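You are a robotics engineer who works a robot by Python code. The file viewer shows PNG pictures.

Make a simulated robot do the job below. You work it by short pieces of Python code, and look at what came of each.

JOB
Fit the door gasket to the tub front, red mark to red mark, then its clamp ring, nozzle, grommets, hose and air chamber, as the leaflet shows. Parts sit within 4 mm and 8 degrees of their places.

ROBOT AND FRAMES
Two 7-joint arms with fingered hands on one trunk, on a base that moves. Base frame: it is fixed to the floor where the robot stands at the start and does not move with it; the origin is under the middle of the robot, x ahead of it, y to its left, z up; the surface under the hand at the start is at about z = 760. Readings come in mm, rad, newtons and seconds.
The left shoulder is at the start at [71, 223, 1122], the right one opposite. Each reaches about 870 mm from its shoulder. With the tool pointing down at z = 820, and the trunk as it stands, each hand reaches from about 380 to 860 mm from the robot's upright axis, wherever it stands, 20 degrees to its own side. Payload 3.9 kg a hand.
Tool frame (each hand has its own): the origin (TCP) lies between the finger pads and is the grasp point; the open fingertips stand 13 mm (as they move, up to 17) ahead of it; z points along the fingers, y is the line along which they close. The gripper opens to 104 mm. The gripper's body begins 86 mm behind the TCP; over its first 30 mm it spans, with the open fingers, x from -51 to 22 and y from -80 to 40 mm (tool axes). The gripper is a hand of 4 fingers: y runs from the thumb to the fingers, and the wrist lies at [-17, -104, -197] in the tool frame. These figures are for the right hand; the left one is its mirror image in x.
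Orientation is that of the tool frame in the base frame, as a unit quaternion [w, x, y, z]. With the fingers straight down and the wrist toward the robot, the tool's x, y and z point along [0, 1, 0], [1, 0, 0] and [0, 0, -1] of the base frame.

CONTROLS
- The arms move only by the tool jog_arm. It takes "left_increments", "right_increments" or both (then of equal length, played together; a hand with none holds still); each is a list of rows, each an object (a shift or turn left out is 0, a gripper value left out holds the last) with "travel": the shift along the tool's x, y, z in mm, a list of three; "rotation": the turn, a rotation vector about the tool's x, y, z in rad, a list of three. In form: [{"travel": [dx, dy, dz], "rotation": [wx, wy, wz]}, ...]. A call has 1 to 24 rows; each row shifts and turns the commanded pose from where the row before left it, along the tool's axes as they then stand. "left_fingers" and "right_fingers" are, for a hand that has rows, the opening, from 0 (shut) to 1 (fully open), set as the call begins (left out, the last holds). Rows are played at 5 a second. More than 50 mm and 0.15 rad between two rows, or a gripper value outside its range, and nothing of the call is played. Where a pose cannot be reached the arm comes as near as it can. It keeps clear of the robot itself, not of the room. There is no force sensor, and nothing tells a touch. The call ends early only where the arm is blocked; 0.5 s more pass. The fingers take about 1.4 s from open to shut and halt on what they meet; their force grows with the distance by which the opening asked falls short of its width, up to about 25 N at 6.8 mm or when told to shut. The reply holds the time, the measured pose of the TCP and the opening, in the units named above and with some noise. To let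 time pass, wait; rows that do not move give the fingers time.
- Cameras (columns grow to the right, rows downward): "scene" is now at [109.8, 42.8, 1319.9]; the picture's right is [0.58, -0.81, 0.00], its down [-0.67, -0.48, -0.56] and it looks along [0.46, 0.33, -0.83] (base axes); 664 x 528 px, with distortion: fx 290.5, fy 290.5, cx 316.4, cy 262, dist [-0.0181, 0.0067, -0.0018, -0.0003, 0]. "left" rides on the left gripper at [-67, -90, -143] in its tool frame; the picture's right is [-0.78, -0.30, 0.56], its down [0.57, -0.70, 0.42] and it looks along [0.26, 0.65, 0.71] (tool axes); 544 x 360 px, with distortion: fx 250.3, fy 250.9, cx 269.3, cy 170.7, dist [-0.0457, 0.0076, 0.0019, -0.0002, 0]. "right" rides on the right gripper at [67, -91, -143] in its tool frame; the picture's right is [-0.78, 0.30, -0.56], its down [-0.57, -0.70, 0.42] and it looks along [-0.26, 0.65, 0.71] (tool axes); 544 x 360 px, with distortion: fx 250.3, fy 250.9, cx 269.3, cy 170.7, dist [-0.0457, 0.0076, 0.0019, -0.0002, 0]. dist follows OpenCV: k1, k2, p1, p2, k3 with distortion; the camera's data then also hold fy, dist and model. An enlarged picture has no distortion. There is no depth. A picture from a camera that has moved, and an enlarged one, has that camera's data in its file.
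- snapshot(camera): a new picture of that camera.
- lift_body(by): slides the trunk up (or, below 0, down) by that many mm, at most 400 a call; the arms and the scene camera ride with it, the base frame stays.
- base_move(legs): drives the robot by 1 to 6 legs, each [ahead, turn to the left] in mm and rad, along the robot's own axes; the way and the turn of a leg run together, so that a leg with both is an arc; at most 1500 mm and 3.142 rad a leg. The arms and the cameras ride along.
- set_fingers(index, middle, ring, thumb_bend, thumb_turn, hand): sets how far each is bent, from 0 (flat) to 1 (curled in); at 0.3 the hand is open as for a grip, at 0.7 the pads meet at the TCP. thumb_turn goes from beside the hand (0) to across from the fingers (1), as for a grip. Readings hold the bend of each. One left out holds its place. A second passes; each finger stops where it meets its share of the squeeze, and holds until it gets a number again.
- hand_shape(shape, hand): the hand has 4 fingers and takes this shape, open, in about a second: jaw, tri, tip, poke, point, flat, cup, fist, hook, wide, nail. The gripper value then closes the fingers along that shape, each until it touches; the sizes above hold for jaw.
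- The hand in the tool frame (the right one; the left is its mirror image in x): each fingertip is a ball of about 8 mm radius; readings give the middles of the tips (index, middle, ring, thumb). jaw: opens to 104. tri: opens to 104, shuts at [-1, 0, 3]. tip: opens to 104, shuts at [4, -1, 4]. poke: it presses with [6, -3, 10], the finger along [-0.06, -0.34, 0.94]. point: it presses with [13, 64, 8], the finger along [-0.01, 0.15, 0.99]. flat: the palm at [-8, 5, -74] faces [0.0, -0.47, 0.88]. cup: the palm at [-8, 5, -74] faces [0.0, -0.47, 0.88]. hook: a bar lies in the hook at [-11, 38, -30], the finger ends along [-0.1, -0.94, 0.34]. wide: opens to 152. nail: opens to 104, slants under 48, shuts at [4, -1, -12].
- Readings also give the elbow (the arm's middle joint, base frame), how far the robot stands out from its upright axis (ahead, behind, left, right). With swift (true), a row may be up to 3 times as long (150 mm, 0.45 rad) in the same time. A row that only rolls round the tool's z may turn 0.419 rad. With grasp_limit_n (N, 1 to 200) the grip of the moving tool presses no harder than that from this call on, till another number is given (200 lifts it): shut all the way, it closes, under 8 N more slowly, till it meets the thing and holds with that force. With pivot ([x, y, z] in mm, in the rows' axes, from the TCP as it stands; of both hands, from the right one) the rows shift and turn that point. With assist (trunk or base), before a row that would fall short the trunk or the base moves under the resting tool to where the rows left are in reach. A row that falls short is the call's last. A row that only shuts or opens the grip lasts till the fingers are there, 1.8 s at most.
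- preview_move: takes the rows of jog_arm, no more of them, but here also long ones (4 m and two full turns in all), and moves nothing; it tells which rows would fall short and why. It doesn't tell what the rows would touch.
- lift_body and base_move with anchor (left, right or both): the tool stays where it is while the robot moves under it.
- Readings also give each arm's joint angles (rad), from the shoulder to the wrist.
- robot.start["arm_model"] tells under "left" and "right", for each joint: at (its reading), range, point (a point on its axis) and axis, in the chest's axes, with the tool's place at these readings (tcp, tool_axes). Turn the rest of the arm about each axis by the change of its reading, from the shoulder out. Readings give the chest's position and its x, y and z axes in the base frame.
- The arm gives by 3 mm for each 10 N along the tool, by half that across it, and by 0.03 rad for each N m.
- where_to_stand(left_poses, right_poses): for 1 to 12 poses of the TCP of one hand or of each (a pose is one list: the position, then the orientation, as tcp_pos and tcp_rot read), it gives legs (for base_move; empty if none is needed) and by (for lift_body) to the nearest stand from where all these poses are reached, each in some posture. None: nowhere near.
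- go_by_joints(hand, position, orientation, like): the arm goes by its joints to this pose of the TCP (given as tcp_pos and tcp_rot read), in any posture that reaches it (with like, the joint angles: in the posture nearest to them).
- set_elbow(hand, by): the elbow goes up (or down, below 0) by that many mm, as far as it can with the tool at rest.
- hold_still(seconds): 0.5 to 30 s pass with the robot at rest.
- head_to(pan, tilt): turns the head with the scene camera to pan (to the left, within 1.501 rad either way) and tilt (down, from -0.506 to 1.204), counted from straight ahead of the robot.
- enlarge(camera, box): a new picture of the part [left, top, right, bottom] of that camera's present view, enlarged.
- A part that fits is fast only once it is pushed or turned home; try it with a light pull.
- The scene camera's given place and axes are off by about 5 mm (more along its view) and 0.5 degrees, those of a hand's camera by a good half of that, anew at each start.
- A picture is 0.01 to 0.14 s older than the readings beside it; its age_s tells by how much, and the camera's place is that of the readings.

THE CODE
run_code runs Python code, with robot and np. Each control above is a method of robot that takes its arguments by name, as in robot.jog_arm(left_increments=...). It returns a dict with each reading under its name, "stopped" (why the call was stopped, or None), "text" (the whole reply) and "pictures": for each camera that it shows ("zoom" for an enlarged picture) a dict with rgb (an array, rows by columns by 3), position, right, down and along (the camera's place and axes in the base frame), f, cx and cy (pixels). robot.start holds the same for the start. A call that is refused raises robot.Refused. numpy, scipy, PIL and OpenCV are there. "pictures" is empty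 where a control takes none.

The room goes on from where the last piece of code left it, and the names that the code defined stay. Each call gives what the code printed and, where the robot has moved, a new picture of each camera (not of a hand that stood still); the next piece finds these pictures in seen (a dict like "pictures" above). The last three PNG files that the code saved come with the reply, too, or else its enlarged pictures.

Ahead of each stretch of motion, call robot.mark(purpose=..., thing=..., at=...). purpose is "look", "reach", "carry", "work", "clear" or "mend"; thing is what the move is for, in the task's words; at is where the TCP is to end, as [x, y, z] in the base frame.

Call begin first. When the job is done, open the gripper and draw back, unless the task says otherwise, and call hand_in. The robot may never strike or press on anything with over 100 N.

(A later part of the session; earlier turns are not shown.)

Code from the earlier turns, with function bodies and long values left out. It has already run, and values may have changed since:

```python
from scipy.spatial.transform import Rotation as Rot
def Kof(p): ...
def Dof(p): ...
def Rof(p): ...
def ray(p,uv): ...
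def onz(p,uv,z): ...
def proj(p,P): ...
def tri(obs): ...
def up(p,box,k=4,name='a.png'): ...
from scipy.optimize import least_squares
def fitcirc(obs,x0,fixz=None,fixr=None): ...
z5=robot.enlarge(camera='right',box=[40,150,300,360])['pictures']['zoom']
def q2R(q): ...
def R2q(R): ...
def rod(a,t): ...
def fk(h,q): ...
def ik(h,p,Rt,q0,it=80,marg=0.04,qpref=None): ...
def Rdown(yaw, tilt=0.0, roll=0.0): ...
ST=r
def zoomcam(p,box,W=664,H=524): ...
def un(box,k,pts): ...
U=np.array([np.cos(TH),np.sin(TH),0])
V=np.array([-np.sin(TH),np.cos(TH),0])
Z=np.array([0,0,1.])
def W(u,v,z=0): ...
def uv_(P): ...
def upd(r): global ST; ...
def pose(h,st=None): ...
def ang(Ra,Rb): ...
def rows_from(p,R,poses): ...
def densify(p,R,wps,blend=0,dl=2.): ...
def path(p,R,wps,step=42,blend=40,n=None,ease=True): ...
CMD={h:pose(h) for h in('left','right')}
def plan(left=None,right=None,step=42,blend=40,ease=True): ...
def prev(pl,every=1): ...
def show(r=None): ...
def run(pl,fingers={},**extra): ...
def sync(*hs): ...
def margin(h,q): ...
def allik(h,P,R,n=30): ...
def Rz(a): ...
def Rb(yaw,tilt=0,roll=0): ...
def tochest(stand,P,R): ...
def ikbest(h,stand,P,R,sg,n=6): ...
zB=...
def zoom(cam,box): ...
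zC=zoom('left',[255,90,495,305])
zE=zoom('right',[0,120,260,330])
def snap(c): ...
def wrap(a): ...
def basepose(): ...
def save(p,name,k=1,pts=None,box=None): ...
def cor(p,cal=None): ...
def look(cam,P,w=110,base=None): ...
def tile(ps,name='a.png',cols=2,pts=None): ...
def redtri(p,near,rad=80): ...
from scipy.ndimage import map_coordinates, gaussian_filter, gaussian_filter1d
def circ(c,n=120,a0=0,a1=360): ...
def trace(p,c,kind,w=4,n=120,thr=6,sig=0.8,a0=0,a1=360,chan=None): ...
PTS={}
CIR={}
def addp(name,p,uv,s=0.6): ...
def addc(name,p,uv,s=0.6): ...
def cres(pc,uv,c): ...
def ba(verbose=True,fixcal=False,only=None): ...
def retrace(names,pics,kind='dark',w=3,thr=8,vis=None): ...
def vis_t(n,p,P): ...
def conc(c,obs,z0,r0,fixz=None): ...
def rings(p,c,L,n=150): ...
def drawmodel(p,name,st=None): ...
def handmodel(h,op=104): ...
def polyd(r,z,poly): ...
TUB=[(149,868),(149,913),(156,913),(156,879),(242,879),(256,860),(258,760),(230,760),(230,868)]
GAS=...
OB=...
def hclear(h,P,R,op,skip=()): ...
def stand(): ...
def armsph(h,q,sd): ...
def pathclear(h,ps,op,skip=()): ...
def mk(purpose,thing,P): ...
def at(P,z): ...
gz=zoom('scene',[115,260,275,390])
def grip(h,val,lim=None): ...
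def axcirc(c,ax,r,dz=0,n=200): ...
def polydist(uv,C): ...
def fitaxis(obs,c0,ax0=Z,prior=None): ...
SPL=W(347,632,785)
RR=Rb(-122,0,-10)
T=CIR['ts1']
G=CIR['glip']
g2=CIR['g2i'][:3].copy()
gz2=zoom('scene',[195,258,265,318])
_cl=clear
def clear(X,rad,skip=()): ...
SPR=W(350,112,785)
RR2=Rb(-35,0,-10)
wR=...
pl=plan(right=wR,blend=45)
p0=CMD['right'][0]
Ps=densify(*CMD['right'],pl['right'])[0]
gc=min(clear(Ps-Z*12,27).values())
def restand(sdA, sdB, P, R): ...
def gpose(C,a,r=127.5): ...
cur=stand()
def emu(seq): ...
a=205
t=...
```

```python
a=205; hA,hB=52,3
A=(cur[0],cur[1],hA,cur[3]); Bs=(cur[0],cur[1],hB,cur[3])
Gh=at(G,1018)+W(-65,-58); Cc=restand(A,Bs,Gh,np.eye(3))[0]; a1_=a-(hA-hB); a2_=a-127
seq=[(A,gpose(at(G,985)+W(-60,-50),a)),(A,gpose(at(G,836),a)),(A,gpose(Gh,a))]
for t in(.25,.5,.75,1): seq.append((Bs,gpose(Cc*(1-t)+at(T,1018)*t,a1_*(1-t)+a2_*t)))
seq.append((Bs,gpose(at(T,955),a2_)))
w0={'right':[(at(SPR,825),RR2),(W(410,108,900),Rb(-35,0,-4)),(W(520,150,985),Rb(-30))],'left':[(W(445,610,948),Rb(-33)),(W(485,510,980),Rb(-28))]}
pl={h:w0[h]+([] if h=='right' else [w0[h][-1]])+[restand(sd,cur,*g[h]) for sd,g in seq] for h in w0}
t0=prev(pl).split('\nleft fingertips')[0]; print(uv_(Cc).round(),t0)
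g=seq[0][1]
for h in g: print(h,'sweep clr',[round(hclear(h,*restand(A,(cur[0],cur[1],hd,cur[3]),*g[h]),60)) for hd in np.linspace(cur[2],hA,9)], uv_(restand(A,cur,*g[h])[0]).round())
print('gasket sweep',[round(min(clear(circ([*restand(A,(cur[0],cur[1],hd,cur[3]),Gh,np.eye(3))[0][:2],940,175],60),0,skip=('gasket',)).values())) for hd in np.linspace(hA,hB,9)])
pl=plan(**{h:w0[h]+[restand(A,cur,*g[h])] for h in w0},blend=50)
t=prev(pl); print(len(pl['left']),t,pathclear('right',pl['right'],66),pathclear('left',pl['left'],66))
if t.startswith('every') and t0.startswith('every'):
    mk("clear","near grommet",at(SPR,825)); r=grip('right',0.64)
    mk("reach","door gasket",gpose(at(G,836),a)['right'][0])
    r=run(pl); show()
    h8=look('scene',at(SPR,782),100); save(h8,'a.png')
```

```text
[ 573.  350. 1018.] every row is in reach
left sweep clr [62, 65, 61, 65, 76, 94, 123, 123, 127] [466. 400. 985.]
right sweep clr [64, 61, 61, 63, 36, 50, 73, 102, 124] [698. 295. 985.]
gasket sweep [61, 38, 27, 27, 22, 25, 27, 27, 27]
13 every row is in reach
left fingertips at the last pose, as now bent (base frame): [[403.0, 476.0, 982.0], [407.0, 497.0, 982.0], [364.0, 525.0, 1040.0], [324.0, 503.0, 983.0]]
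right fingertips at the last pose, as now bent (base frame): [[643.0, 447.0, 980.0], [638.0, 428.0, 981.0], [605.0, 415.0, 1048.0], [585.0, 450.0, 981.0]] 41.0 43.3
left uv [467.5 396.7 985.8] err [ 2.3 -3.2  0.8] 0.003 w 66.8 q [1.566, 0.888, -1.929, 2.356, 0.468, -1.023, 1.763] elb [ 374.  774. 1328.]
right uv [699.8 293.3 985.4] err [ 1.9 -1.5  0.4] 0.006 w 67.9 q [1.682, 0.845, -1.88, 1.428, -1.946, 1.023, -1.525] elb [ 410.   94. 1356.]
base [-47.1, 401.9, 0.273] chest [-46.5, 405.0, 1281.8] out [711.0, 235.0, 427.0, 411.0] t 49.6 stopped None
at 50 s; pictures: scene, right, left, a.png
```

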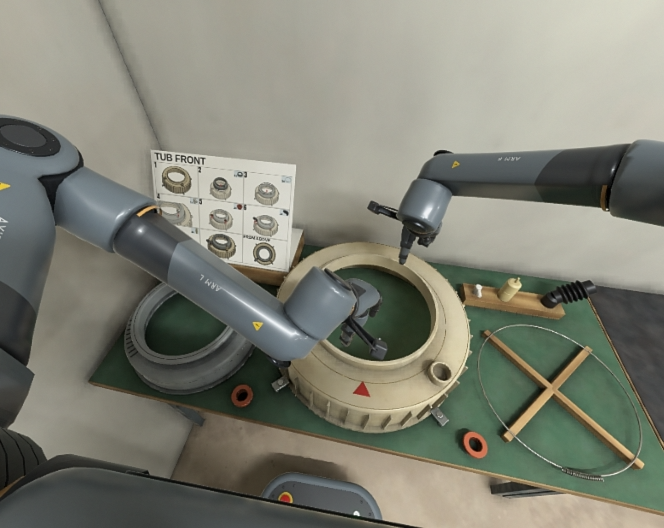

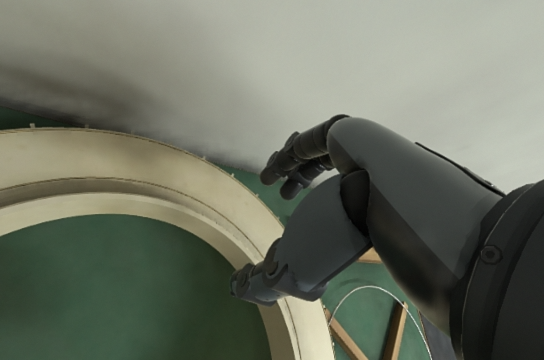

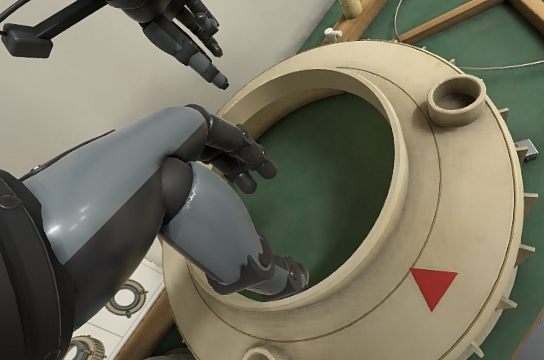

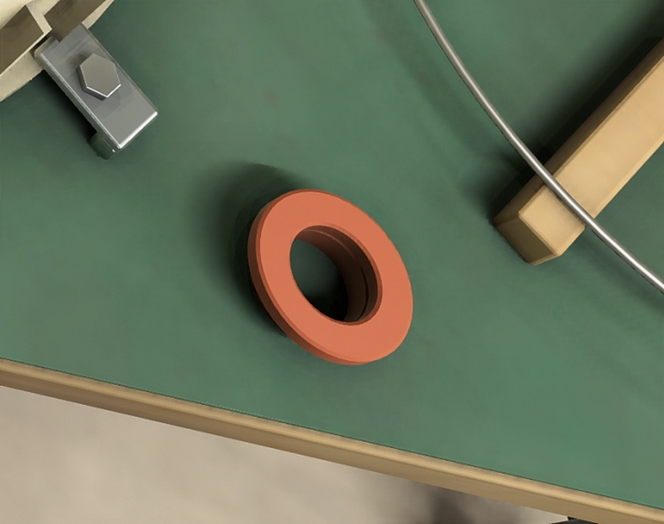

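```python
rz=zoom('scene',[465,315,655,490]); hz=zoom('scene',[455,260,605,335]); nz0=zoom('scene',[455,270,545,325]); tzl=zoom('left',[330,60,544,330]); gl0=look('scene',at(SPL,782),100); pr5=look('left',CIR['pRi'][:3],90); bl5=look('left',PTS['boltR'],90)
tile([rz,hz,nz0,pr5],'a.png')
mk("reach","door gasket",gpose(at(G,836),a)['right'][0])
upd(robot.hand_shape(shape='jaw',hand='right')); upd(robot.hand_shape(shape='jaw',hand='left'))
def turn_to(hd):
    sd0=stand(); r=upd(robot.base_move(legs=[[0,float(np.radians(hd-sd0[2]))]])); sync(); return r
r=turn_to(52); show(); print(stand())
```

```text
left uv [328.1 718.7 986.2] err [0. 0. 0.] 0.0 w 96.5 q [1.578, 0.888, -1.941, 2.358, 0.466, -1.014, 1.773] elb [ -16.  893. 1331.]
right uv [558.8 825.5 985.8] err [0. 0. 0.] 0.0 w 102.9 q [1.684, 0.846, -1.88, 1.431, -1.95, 1.023, -1.522] elb [ 524.  475. 1361.]
base [-45.0, 406.9, 1.132] chest [-47.8, 404.1, 1280.4] out [716.0, 237.0, 427.0, 411.0] t 55.0 stopped None
(np.float64(47.68593109718307), np.float64(406.5939768065861), np.float64(51.85882240880919), 1280.4)
at 55 s; pictures: scene, right, left, a.png
```

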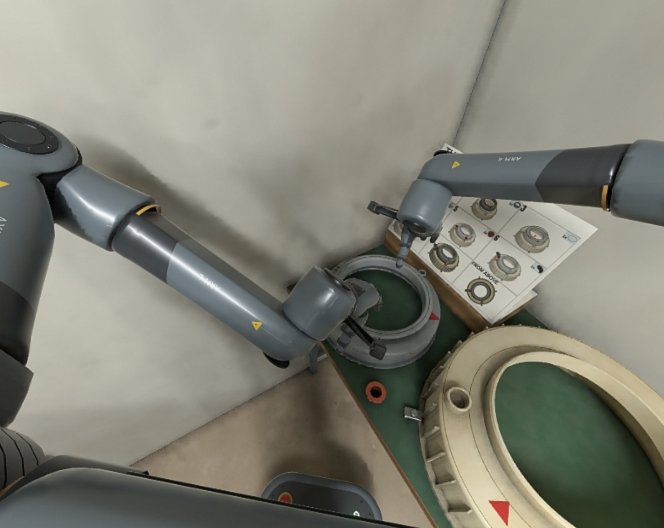

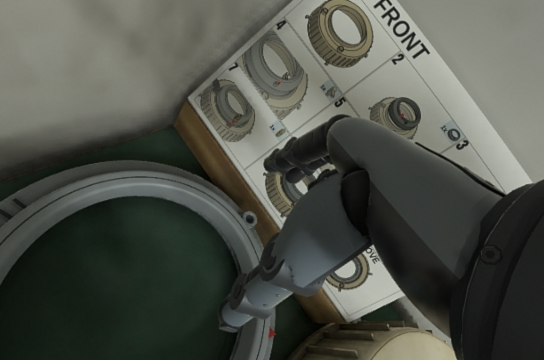

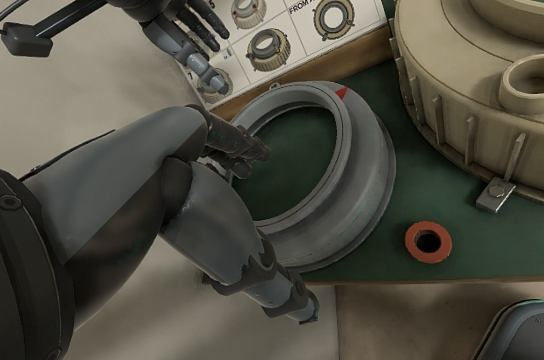

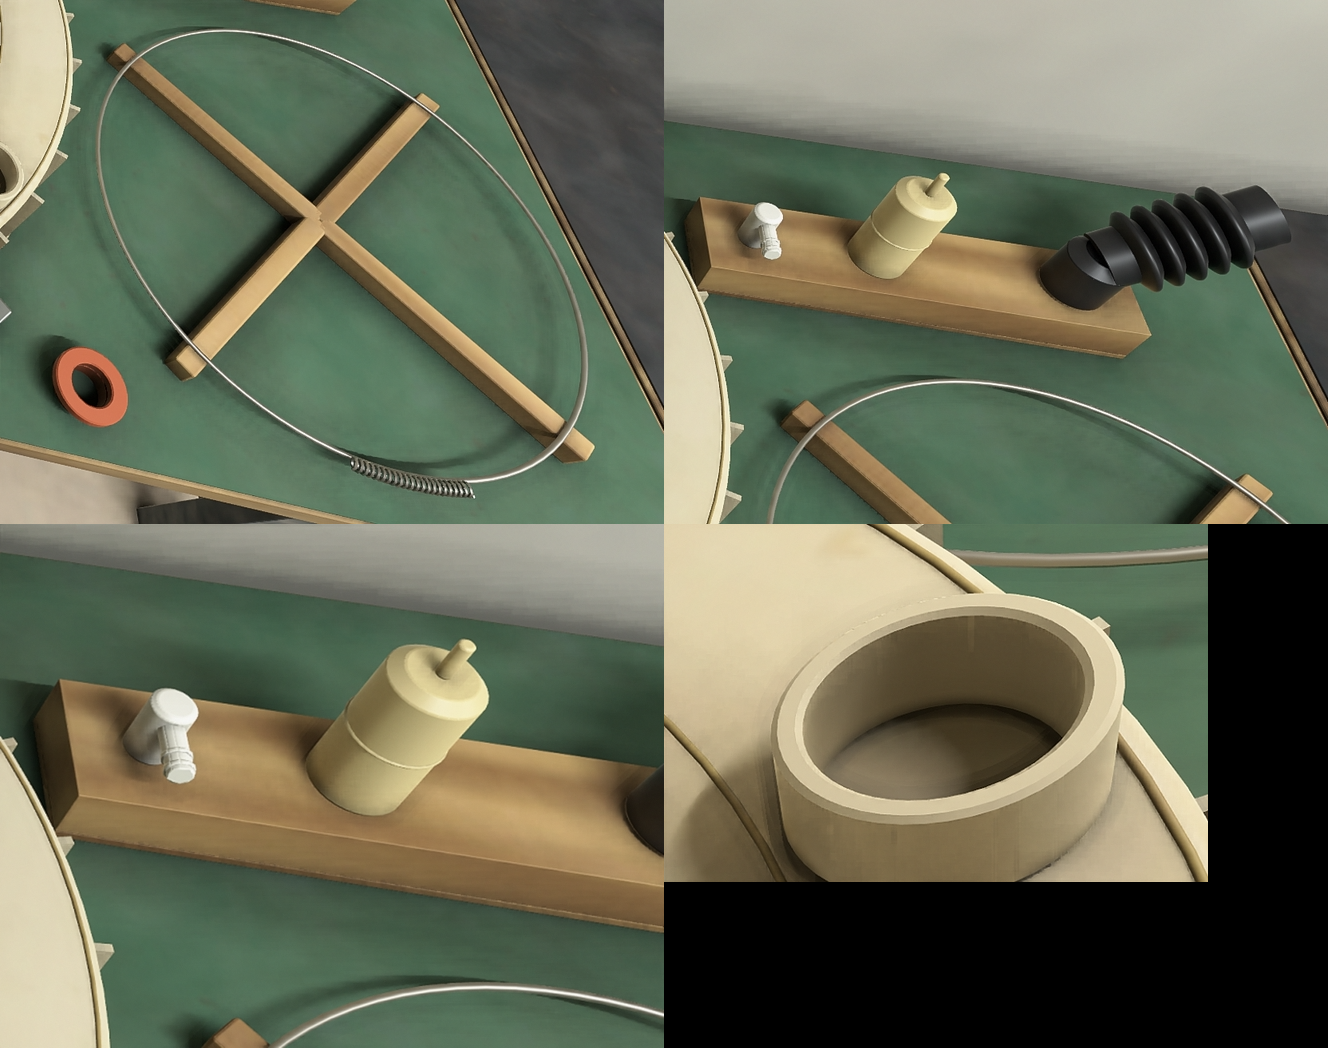

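```python
def fresh():
    r=robot.snapshot(camera='scene'); upd(r); return r
r=fresh(); show()
k1=zoom('scene',[320,245,450,375]); k2=zoom('right',[0,150,300,360]); k3=zoom('left',[215,70,410,280]); k4=look('right',[445,947,840],90); k5=zoom('left',[280,190,390,270])
dots=retrace(['glip'],[k1,k2,k3],w=4,thr=8)
retrace(['ts1','ts2'],[tzl,pr5],w=3,vis=vis_t)
addc('pRi',pr5,np.array([(803,735),(820,683),(890,632),(970,615),(1050,630),(1086,680),(1065,735),(990,783),(895,801),(825,780)])-[664,524],1.5)
dr=retrace(['ring'],[rz,zC,zE,z5],kind='bright',w=4,thr=12)
s=ba(verbose=False); T=CIR['ts1']; G=CIR['glip']
tile([k1,k2,k3,k4,k5,rz],'a.png',2,dots+[None,None,dr[0]])
```

```text
left uv [328.1 718.7 986.2] err [0. 0. 0.] 0.0 w 96.5 q [1.578, 0.888, -1.941, 2.358, 0.466, -1.014, 1.773] elb [ -16.  893. 1331.]
right uv [558.8 825.5 985.8] err [0. 0. 0.] 0.0 w 102.9 q [1.684, 0.846, -1.88, 1.431, -1.95, 1.023, -1.522] elb [ 524.  475. 1361.]
base [-45.0, 406.9, 1.132] chest [-47.8, 404.1, 1280.4] out [716.0, 237.0, 427.0, 411.0] t 55.0 stopped None
scene [ 1.853 -3.591 -4.847] [ 0.04  -0.126 -0.144]
left [-0.781  4.462  1.583] [ 0.037 -0.213 -0.113]
right [ 0.46  -1.471 -1.759] [-0.278 -0.216 -0.116]
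boltL [393.3 552.7 782.4]
boltR [394.2 183.  781.7]
cross [503.5 -86.3 781.2]
mL [370.3 386.4 880.1]
mR [370.3 350.1 880.2]
mtip [399.4 368.2 880.1]
g1i [623.8 408.4 784.2] 13.6
g2i [495.  388.1 784.2] 13.8
gbot [495.2 823.7 758.4] 174.6
glip [495.2 823.7 854.1] 126.8
pLi [440.  522.4 902.5] 17.9
pRi [440.3 214.3 903.1] 17.9
ring [504.4 -87.  782.6] 168.1
ts1 [580.4 368.5 879.3] 182.3
ts2 [580.6 368.6 879.3] 232.5
at 60 s; pictures: a.png
```

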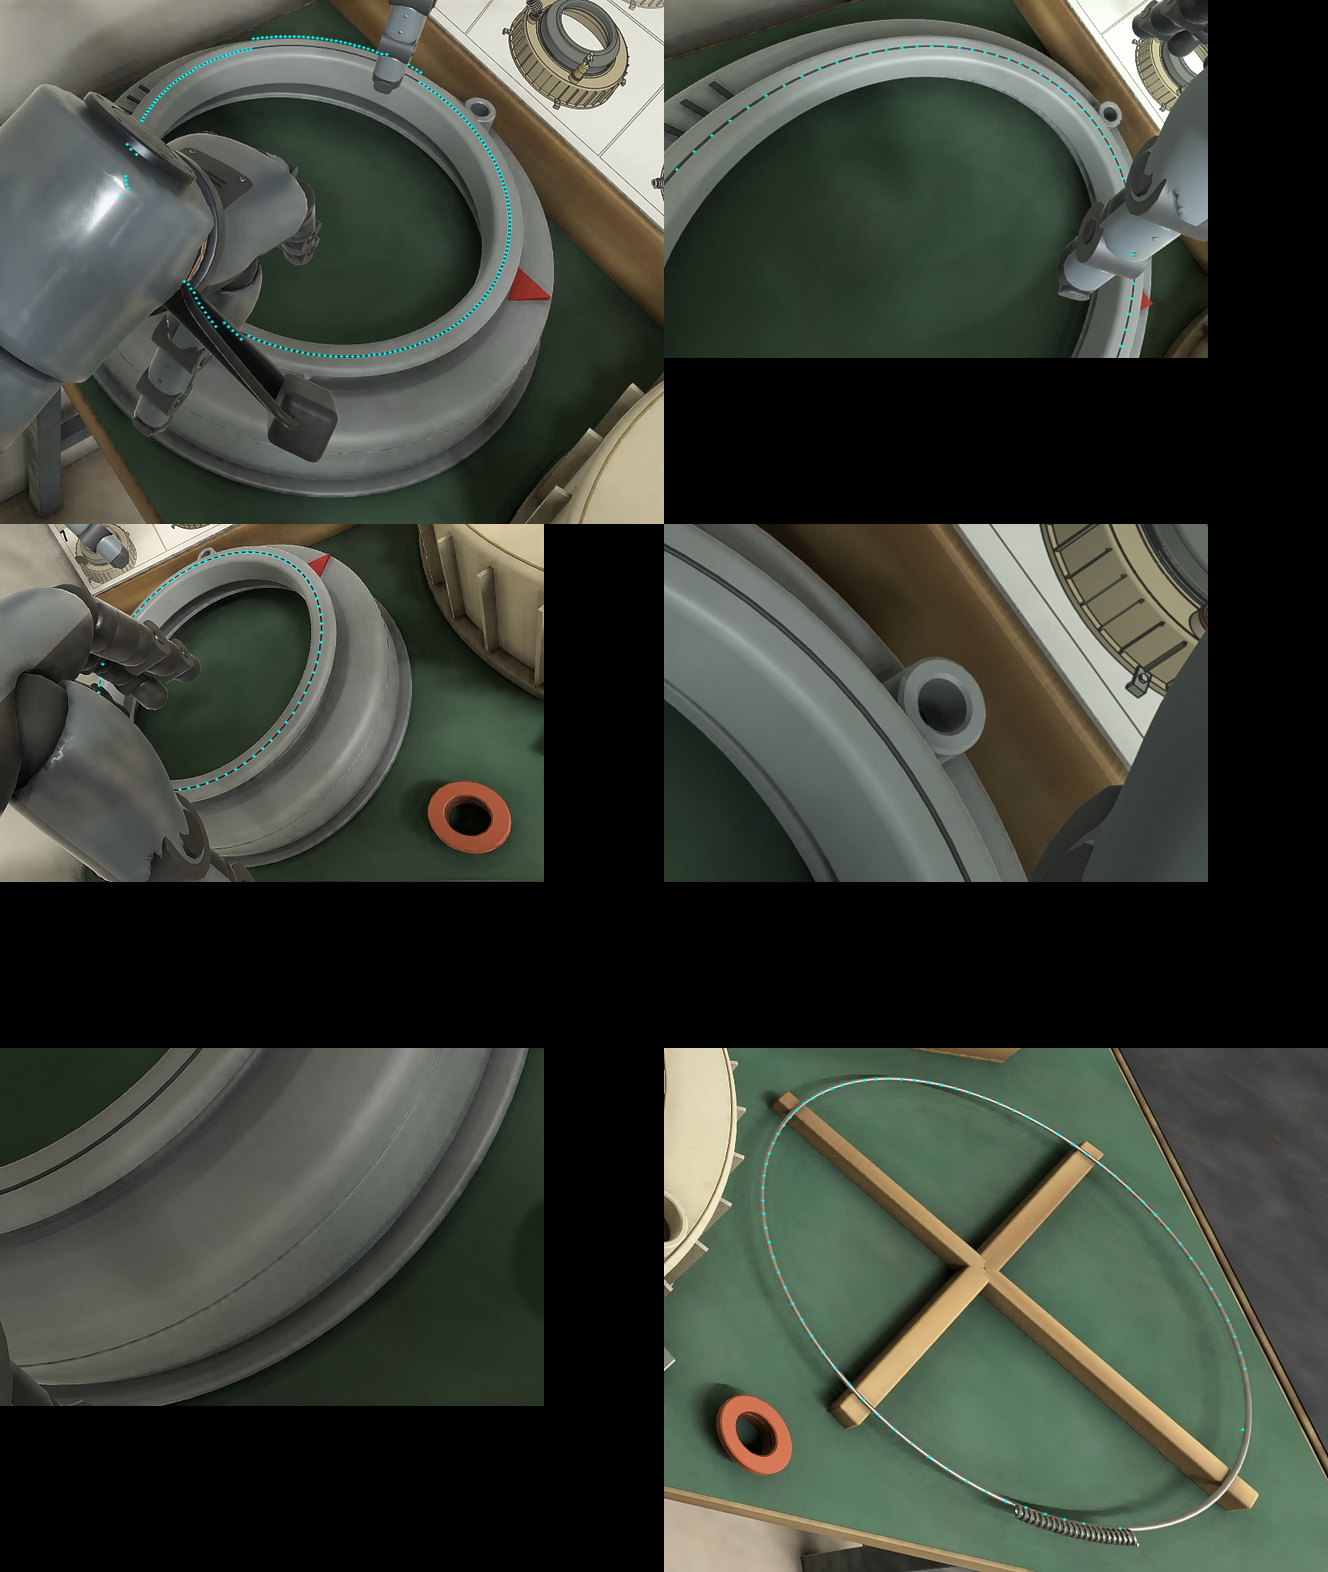

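```python
Pg,e=tri([(cor(zB),(497,127)),(cor(gz2),(853-664,98)),(cor(k4),(943-664,706-524)),(cor(k1),(479,107))]); d=uv_(Pg)-uv_(G[:3]); print('port',d,np.hypot(*d[:2]),np.degrees(np.arctan2(d[1],d[0])),e)
Pt,e=tri([(cor(zB),(537,277)),(cor(gz2),(1179-664,335)),(cor(k1),(550,297)),(cor(gz),(558,148))]); d=uv_(Pt)-uv_(G[:3]); print('mark tip',d,np.hypot(*d[:2]),np.degrees(np.arctan2(d[1],d[0])),e)
g_=lambda z: gpose(at(G,z),a,126.5)
pl=plan(**{h:[g_(915)[h],g_(848)[h]] for h in('left','right')},blend=50)
for h in pl: pl[h].append(g_(838.5)[h])
t=prev(pl); print(len(pl['left']),t,[pathclear(h,pl[h],54,('gasket',)) for h in pl])
if t.startswith('every'):
    mk("reach","door gasket",g_(838.5)['right'][0])
    r=run(pl,{'left':0.52,'right':0.52}); show(); print(r['left_fingertips'],r['right_fingertips'])
    tile([look('left',CMD['left'][0],200),look('right',CMD['right'][0],200)],'a.png')
```

```text
port [152.675  -0.216 -12.241] 152.67545286749632 -0.08107021535451407 [0.8, 0.4, 0.8, 1.5]
mark tip [  94.774 -133.29   -30.947] 163.54969556517975 -54.5857622334468 [0.3, 0.1, 0.9, 0.8]
6 every row is in reach
left fingertips at the last pose, as now bent (base frame): [[251.0, 864.0, 835.0], [237.0, 882.0, 834.0], [223.0, 901.0, 838.0], [150.0, 800.0, 836.0]]
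right fingertips at the last pose, as now bent (base frame): [[432.0, 1035.0, 834.0], [450.0, 1020.0, 834.0], [465.0, 1001.0, 838.0], [349.0, 955.0, 837.0]] [np.float64(165.9), np.float64(16.8)]
left uv [381.  771.6 837.1] err [ 0.2  1.4 -1.4] 0.002 w 54.4 q [1.295, 0.625, -1.997, 1.794, 0.255, -0.784, 1.791] elb [  25.  875. 1231.]
right uv [610.  877.1 838.8] err [ 0.2 -0.   0.3] 0.006 w 54.6 q [1.339, 0.445, -1.847, 0.688, -1.936, 0.766, -1.768] elb [ 476.  540. 1232.]
base [-45.0, 406.9, 1.132] chest [-47.7, 404.2, 1282.3] out [780.0, 237.0, 383.0, 330.0] t 64.4 stopped None
[[-10.1, 35.7, 4.0], [10.6, 34.3, 4.0], [32.7, 34.6, -0.2], [0.2, -34.2, 2.7]] [[10.5, 35.3, 5.5], [-10.9, 34.2, 4.7], [-32.8, 35.1, -0.1], [-0.2, -35.0, 2.6]]
at 64 s; pictures: scene, right, left, a.png
```

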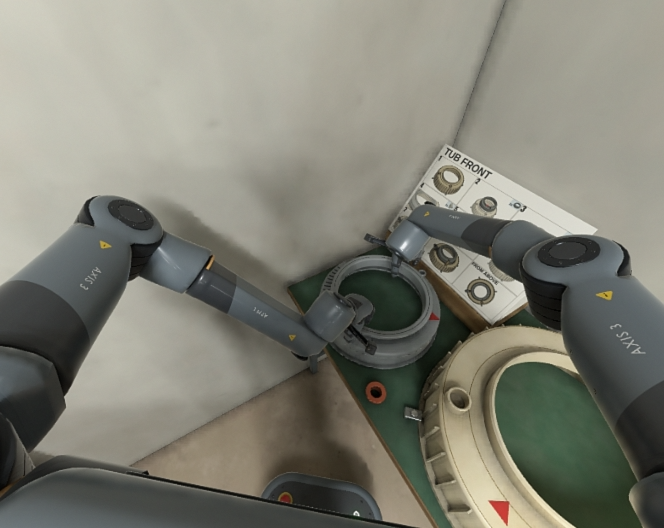

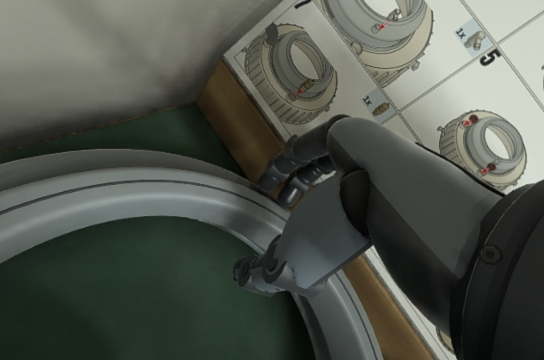

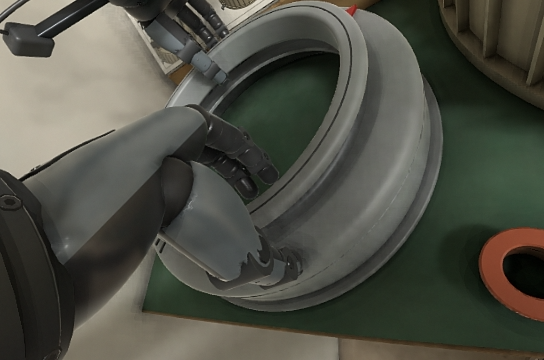

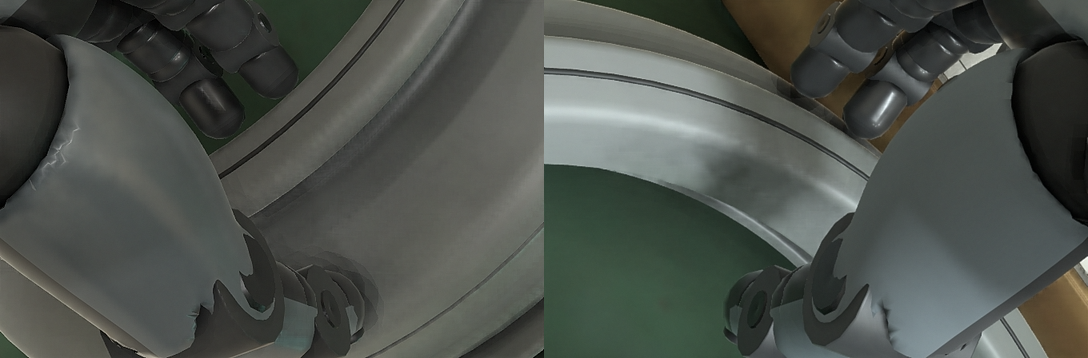

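```python
Z0={'travel':[0,0,0],'rotation':[0,0,0]}
def grip2(vl,vr,lim=None):
    kw=dict(left_increments=[Z0],right_increments=[Z0],left_fingers=float(vl),right_fingers=float(vr))
    if lim is not None: kw['grasp_limit_n']=lim
    return upd(robot.jog_arm(**kw))
def tips(h):
    P,R=pose(h); return np.array(ST[h+'_fingertips'])@R.T+P
mk("reach","door gasket",g_(838.5)['right'][0])
r=grip2(0,0,200); show(); print(r['left_fingertips'],r['right_fingertips'])
for h in('left','right'):
    X=tips(h); print(h,'r',np.hypot(*(X[:,:2]-G[:2]).T).round(1),'z',X[:,2].round(1))
tile([look('left',CMD['left'][0],200),look('right',CMD['right'][0],200)],'a.png')
```

```text
left uv [383.2 772.2 836.7] err [ 2.2  2.5 -1.8] 0.002 w 17.0 q [1.297, 0.621, -1.995, 1.789, 0.26, -0.782, 1.789] elb [  25.  877. 1231.]
right uv [609.1 877.6 838.5] err [-0.8  0.3  0. ] 0.011 w 32.7 q [1.344, 0.443, -1.855, 0.7, -1.95, 0.768, -1.74] elb [ 476.  543. 1230.]
base [-45.0, 406.9, 1.132] chest [-46.6, 404.5, 1282.0] out [777.0, 237.0, 381.0, 331.0] t 66.7 stopped None
[[-8.5, 11.2, 3.9], [10.7, 12.8, 2.8], [30.6, 16.3, -0.4], [-0.2, -14.4, 0.4]] [[10.1, 31.6, 3.9], [-11.7, 30.1, 4.9], [-32.1, 24.4, -0.5], [-0.6, -19.2, 2.9]]
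left r [112.3 111.  111.4 137.6] z [832.8 833.9 837.2 836.3]
right r [158.1 156.6 153.6 106.9] z [834.9 833.9 839.2 835.4]
at 67 s; pictures: scene, right, left, a.png
```

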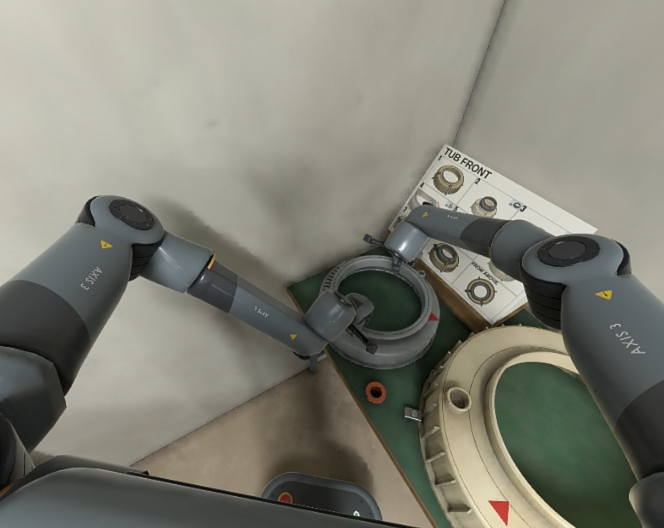

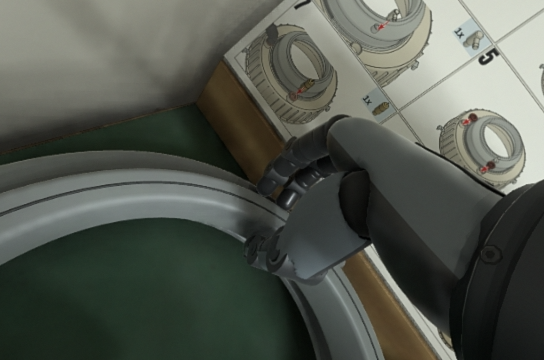

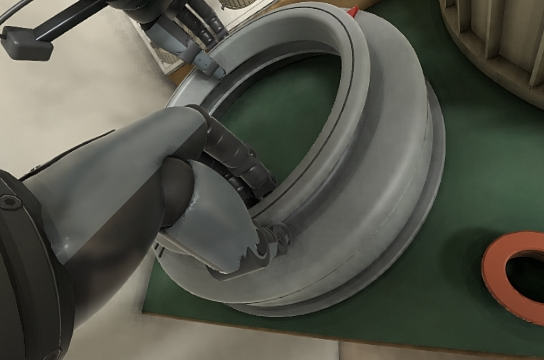

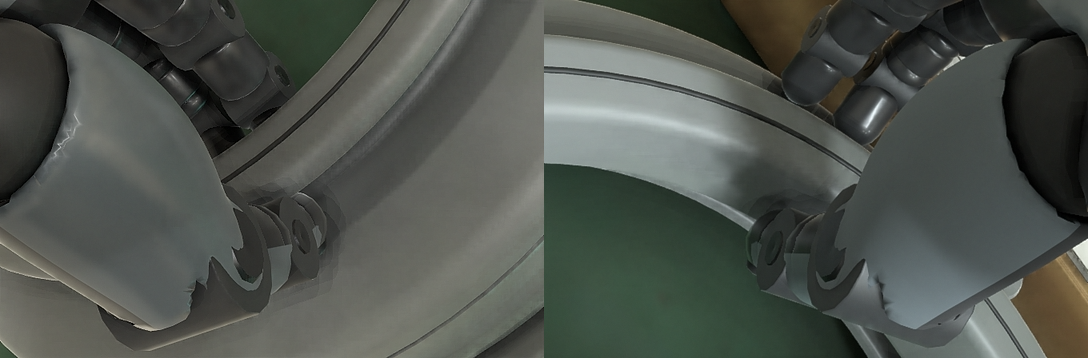

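```python
mk("mend","door gasket (right fingers short of the lip)",CMD['right'][0]+Z*4.5)
P,R=CMD['right']
r=run({'right':[(P+Z*4.5,R)]*5},{'right':0}); show(); print(r['left_fingertips'],r['right_fingertips'])
for h in('left','right'):
    X=tips(h); print(h,'r',np.hypot(*(X[:,:2]-G[:2]).T).round(1),'z',X[:,2].round(1))
tile([look('left',CMD['left'][0],200),look('right',CMD['right'][0],200)],'a.png')
```

```text
left uv [382.4 773.2 837.7] err [ 1.2  3.3 -0.8] 0.009 w 12.2 q [1.293, 0.625, -1.993, 1.792, 0.248, -0.784, 1.794] elb [  24.  877. 1230.]
right uv [608.3 877.7 839.1] err [-1.6  0.3 -3.9] 0.01 w 32.6 q [1.349, 0.45, -1.855, 0.714, -1.95, 0.771, -1.738] elb [ 473.  539. 1235.]
base [-45.0, 407.0, 1.132] chest [-45.7, 405.3, 1281.8] out [777.0, 237.0, 383.0, 332.0] t 67.8 stopped None
[[-8.0, 9.4, 4.5], [11.1, 9.7, 2.7], [30.5, 15.3, -0.2], [-0.8, -15.7, 1.3]] [[10.1, 31.6, 3.9], [-11.7, 30.1, 4.9], [-32.1, 24.4, -0.5], [-0.6, -19.2, 2.9]]
left r [114.2 114.6 113.1 139.2] z [833.3 835.  837.9 836.3]
right r [157.4 156.  153.1 106.2] z [835.5 834.5 839.8 836. ]
at 68 s; pictures: scene, left, a.png
```

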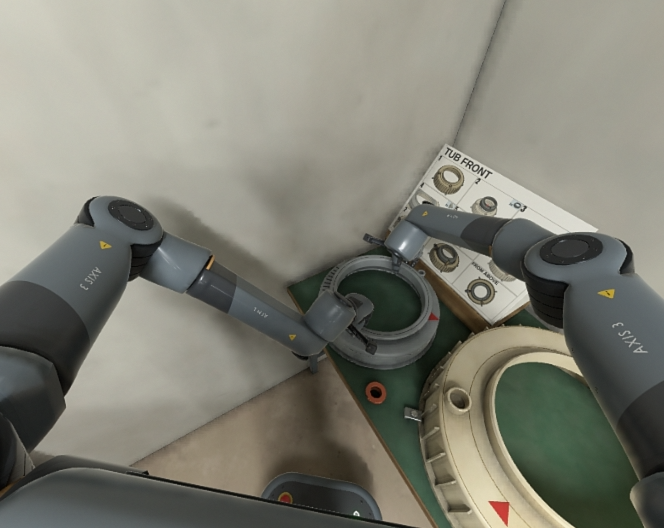

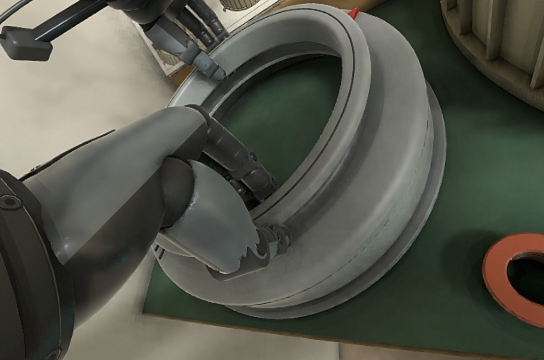

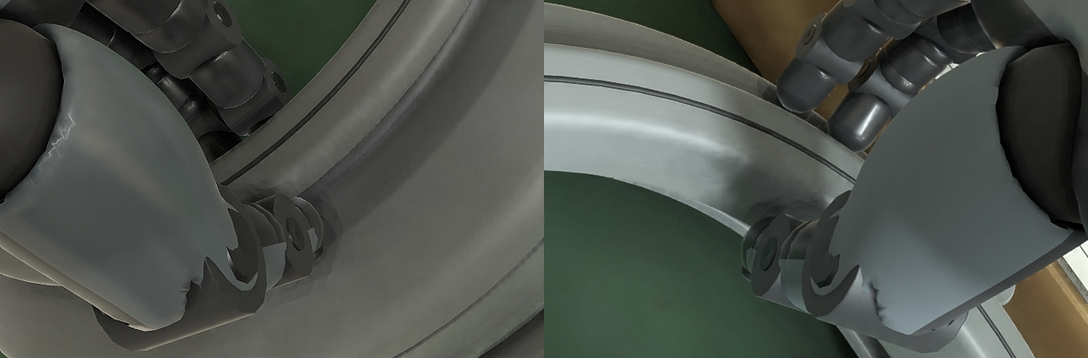

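```python
n1=zoom('scene',[320,235,450,375]); n2=zoom('right',[0,140,330,360]); n3=zoom('left',[170,0,460,330]); n4=zoom('scene',[370,235,440,290]); n5=look('left',CMD['right'][0],90); n6=zoom('right',[235,150,325,215])
def trace3(p,c,ax,r,kind,w=4,n=120,thr=8,sig=0.8,dz=0):
    pc=cor(p); P=axcirc(c,ax,r,dz,n); uv=proj(pc,P); depth=(P-pc['position'])@pc['along']
    rad=(P-c-ax*dz)/r; tan=np.cross(ax,rad); t=proj(pc,P+0.3*tan)-uv; t/=np.linalg.norm(t,axis=1,keepdims=True); nr=np.c_[-t[:,1],t[:,0]]
    o=proj(pc,P+0.3*rad)-uv; nr*=np.sign((nr*o).sum(1))[:,None]
    g=p['rgb'].astype(float).mean(2); H,Wd=g.shape; s=np.arange(-w-4*sig,w+4*sig+.01,0.25); out=[]
    for k in range(n):
        if depth[k]<30 or not(w+4<uv[k,0]<Wd-w-4 and w+4<uv[k,1]<H-w-4): continue
        pr=np.mean([map_coordinates(g,[uv[k,1]+s*nr[k,1]+d*t[k,1],uv[k,0]+s*nr[k,0]+d*t[k,0]],order=1,mode='nearest') for d in(-1.5,0,1.5)],axis=0)
        if kind in('dark','bright'): f=gaussian_filter1d(pr,sig*4,order=2)*(sig*4)**2*(1 if kind=='dark' else -1)*2
        else: f=gaussian_filter1d(pr,sig*4,order=1)*(sig*4)*2.5*(1 if kind=='up' else -1)
        ok=np.abs(s)<=w; j=np.argmax(np.where(ok,f,-1e9))
        if f[j]>thr and abs(s[j])<w-0.2: out.append(uv[k]+s[j]*nr[k])
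    return np.array(out).reshape(-1,2)
def fitring(pics,c,r,kind='dark',ax=Z,ws=(8,4,2),thr=9,sig=0.9):
    c=np.array(c[:3],float); ax=np.array(ax,float)
    for w in ws:
        E=[trace3(p,c,ax,r,kind,w*max(1,p['f']/900),thr=thr,sig=sig*max(1,p['f']/1200)) for p in pics]; PC=[cor(p) for p in pics]
        def res(x):
            a_=ax+np.array([x[3],x[4],0])/r; a_/=np.linalg.norm(a_); o=[]
            for pc,e in zip(PC,E):
                if len(e)==0: continue
                d=ray(pc,e); o_=pc['position']; X=o_+d*(((x[:3]-o_)@a_)/(d@a_))[:,None]; q=X-x[:3]; rr=np.linalg.norm(q,axis=1); Q=x[:3]+q/rr[:,None]*r
                tn=np.cross(a_,q/rr[:,None]); nn=np.cross(d,tn); nn/=np.linalg.norm(nn,axis=1,keepdims=True); o.append(((Q-o_)*nn).sum(1))
            return np.concatenate(o)
        s=least_squares(res,np.r_[c,0,0],loss='cauchy',f_scale=0.5); c=s.x[:3]; ax=ax+np.array([s.x[3],s.x[4],0])/r; ax/=np.linalg.norm(ax)
    return c,ax,float(np.median(np.abs(s.fun)).round(2)),E
c,ax,e,E=fitring([n1,n2,n3],G,126.8); print(uv_(c),uv_(c)-uv_(G[:3]),uv_(ax),e)
tile([n4,n5,n6,n3],'a.png',2,[None,None,proj(cor(n6),tips('right')),E[2]])
```

```text
[491.562 823.39  855.787] [-3.629 -0.28   1.695] [-0.006 -0.     1.   ] 0.14
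at 68 s; pictures: a.png
```

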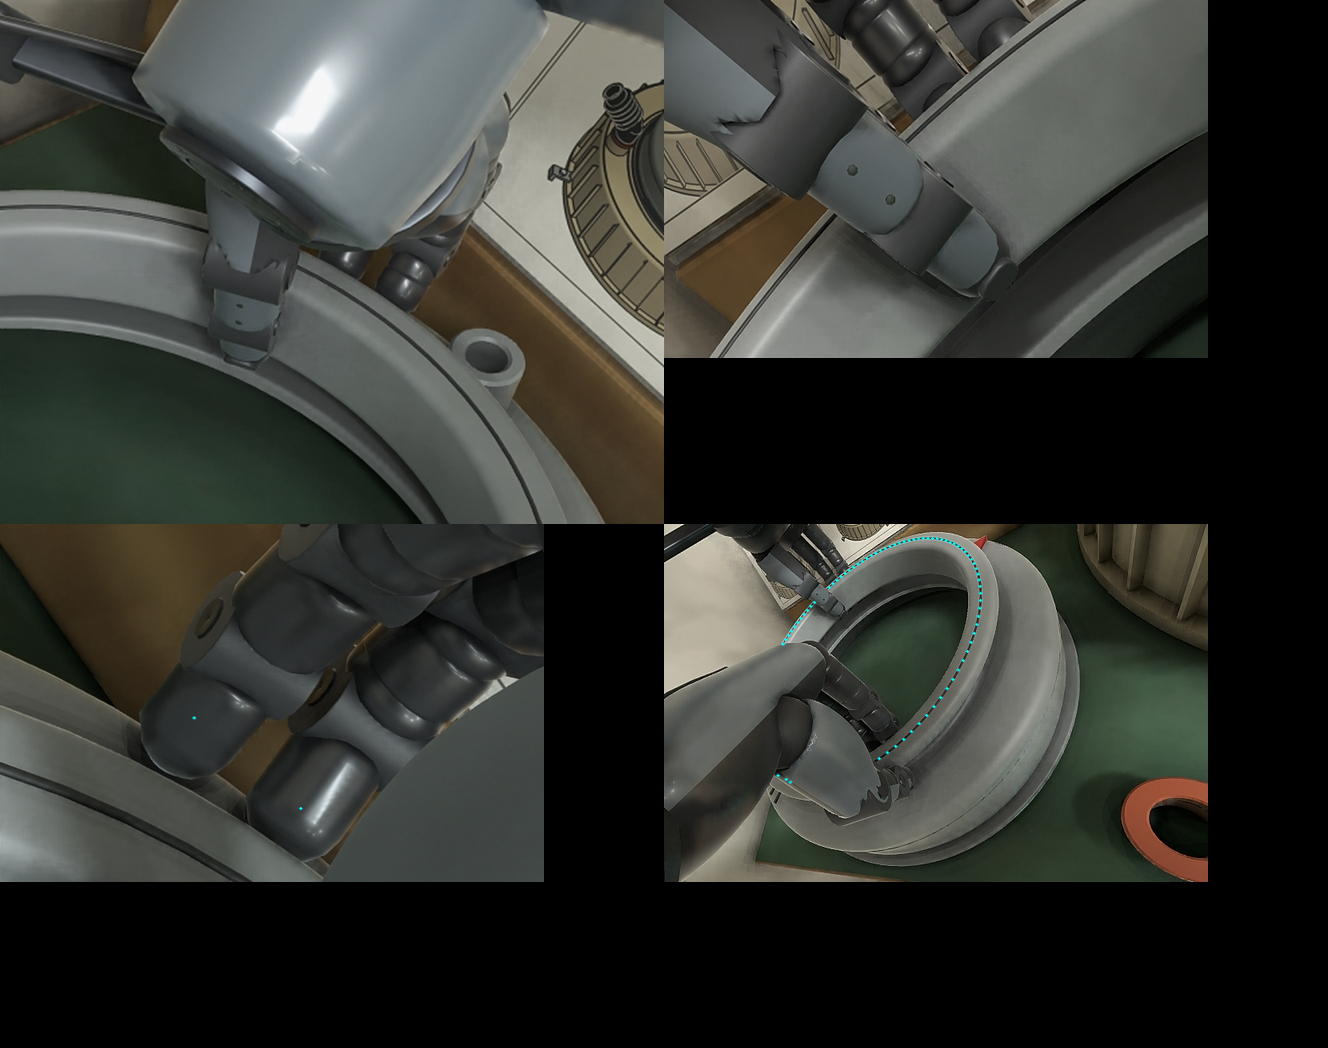

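```python
mk("mend","door gasket (right grip anew, above the shoulder)",CMD['right'][0])
r=grip('right',0.5); show(); print(tips('right')[:,2])
if tips('right')[:2,2].min()<837.5:
    P,R=CMD['right']; r=run({'right':[(P+Z*(838.5-tips('right')[:2,2].min()),R)]}); print(tips('right')[:,2])
r=grip('right',0); show(); print(r['left_fingertips'],r['right_fingertips'])
n2=zoom('right',[0,140,330,360]); n3=zoom('left',[170,0,460,330]); n1=zoom('scene',[320,235,450,375])
c,ax,e,E=fitring([n1,n2,n3],c,126.8); print(uv_(c),uv_(ax),e)
for h in('left','right'):
    X=tips(h); print(h,'r',np.hypot(*(X[:,:2]-c[:2]).T).round(1),'z',X[:,2].round(1))
tile([look('left',CMD['left'][0],200),look('right',CMD['right'][0],200)],'a.png')
```

```text
left uv [382.4 773.2 837.6] err [ 1.2  3.3 -0.9] 0.009 w 11.4 q [1.293, 0.625, -1.993, 1.792, 0.248, -0.784, 1.794] elb [  24.  877. 1230.]
right uv [608.9 878.3 842.2] err [-1.2  1.  -0.8] 0.007 w 52.1 q [1.353, 0.459, -1.85, 0.717, -1.941, 0.775, -1.754] elb [ 478.  536. 1233.]
base [-45.0, 406.9, 1.132] chest [-45.6, 405.1, 1281.8] out [780.0, 237.0, 382.0, 334.0] t 70.1 stopped None
[838.352 838.854 841.652 840.443]
left uv [382.3 773.2 837.6] err [ 1.1  3.3 -0.9] 0.006 w 11.4 q [1.295, 0.625, -1.993, 1.792, 0.248, -0.784, 1.792] elb [  23.  876. 1232.]
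right uv [609.  878.5 842.1] err [-1.1  1.2 -0.9] 0.006 w 4.3 q [1.351, 0.459, -1.847, 0.714, -1.934, 0.773, -1.763] elb [ 478.  536. 1233.]
base [-45.0, 407.0, 1.132] chest [-45.5, 405.2, 1281.8] out [765.0, 237.0, 382.0, 334.0] t 72.7 stopped None
[[-8.0, 9.4, 4.5], [10.7, 10.9, 3.6], [30.5, 15.3, -0.2], [-0.8, -15.7, 1.3]] [[7.4, 4.1, 3.6], [-11.8, 7.2, 2.5], [-30.4, 6.8, 0.4], [0.4, -19.6, 2.6]]
[491.472 823.258 854.856] [-0.001  0.002  1.   ] 0.15
left r [110.9 109.8 109.4 135.8] z [833.2 834.1 837.9 836.2]
right r [134.2 137.6 140.1 110.3] z [838.5 839.6 841.7 839.6]
at 73 s; pictures: scene, right, a.png
```

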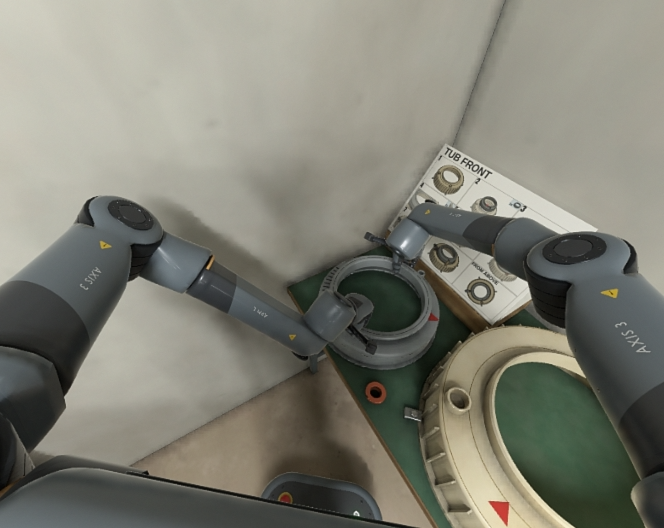

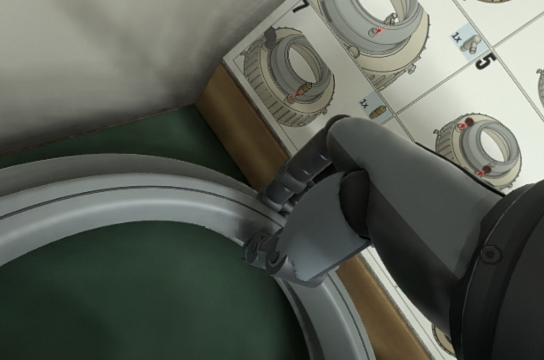

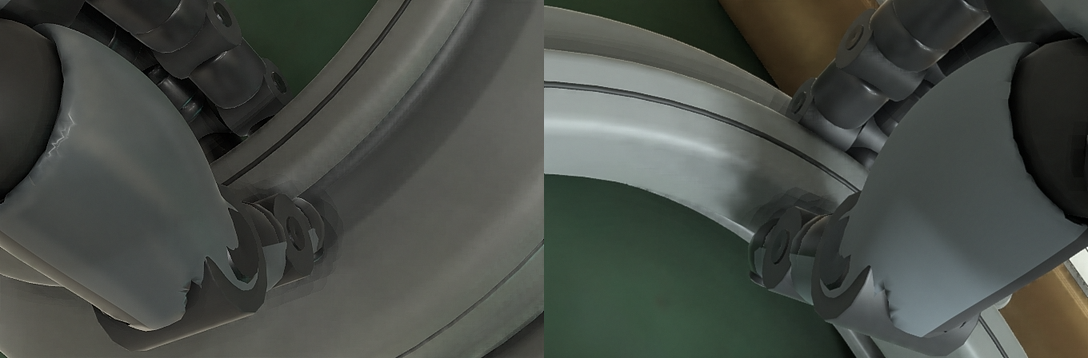

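```python
GC=c.copy()   # gasket lip-line centre that goes with the present commanded poses
def both_path(wps,step=30,blend=40,arm=130):
    # wps: list of (centre, dyaw deg from now[, tilt rotvec]) ; rigid motion of both hands about GC
    ws=[(np.array(w[0],float),(Rot.from_rotvec(w[2]).as_matrix() if len(w)>2 else np.eye(3))@Rz(w[1])) for w in wps]
    ps=path(GC,np.eye(3),ws,step,blend)
    return {h:[(C+Rr@(CMD[h][0]-GC),Rr@CMD[h][1]) for C,Rr in ps] for h in('left','right')},ps[-1][0]
mk("carry","door gasket",at(T,955))
pl,Cn=both_path([(GC+W(-5,-2,28),0)],step=12)
r=run(pl); GC=Cn; show(); print(r['left_fingertips'],r['right_fingertips'])
def gpics():
    return [zoom('right',[0,130,330,360]),zoom('left',[170,0,460,330])]
pp=gpics(); c,ax,e,E=fitring(pp+[zoom('scene',[320,235,450,375])],GC,126.8); print(uv_(c),uv_(c)-uv_(GC),uv_(ax),e)
tile(pp,'a.png',2,E)
```

```text
left uv [375.5 770.5 864.5] err [-0.5  2.2 -2. ] 0.007 w 10.8 q [1.337, 0.682, -1.977, 1.892, 0.284, -0.819, 1.77] elb [  14.  888. 1248.]
right uv [603.4 874.4 869.5] err [-1.3 -1.1 -1.5] 0.007 w 3.7 q [1.414, 0.531, -1.857, 0.848, -1.943, 0.82, -1.712] elb [ 489.  533. 1260.]
base [-45.0, 406.9, 1.132] chest [-45.8, 405.3, 1281.8] out [759.0, 237.0, 394.0, 349.0] t 73.8 stopped None
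[[-8.0, 9.4, 4.5], [10.7, 10.9, 3.6], [30.7, 15.8, 1.8], [-0.8, -15.7, 1.3]] [[7.4, 4.1, 3.6], [-11.8, 7.2, 2.5], [-30.0, 7.1, -0.3], [0.0, -20.5, 2.3]]
[483.026 819.843 883.517] [-3.446 -1.415  0.661] [-0.002  0.016  1.   ] 0.17
at 74 s; pictures: scene, right, left, a.png
```

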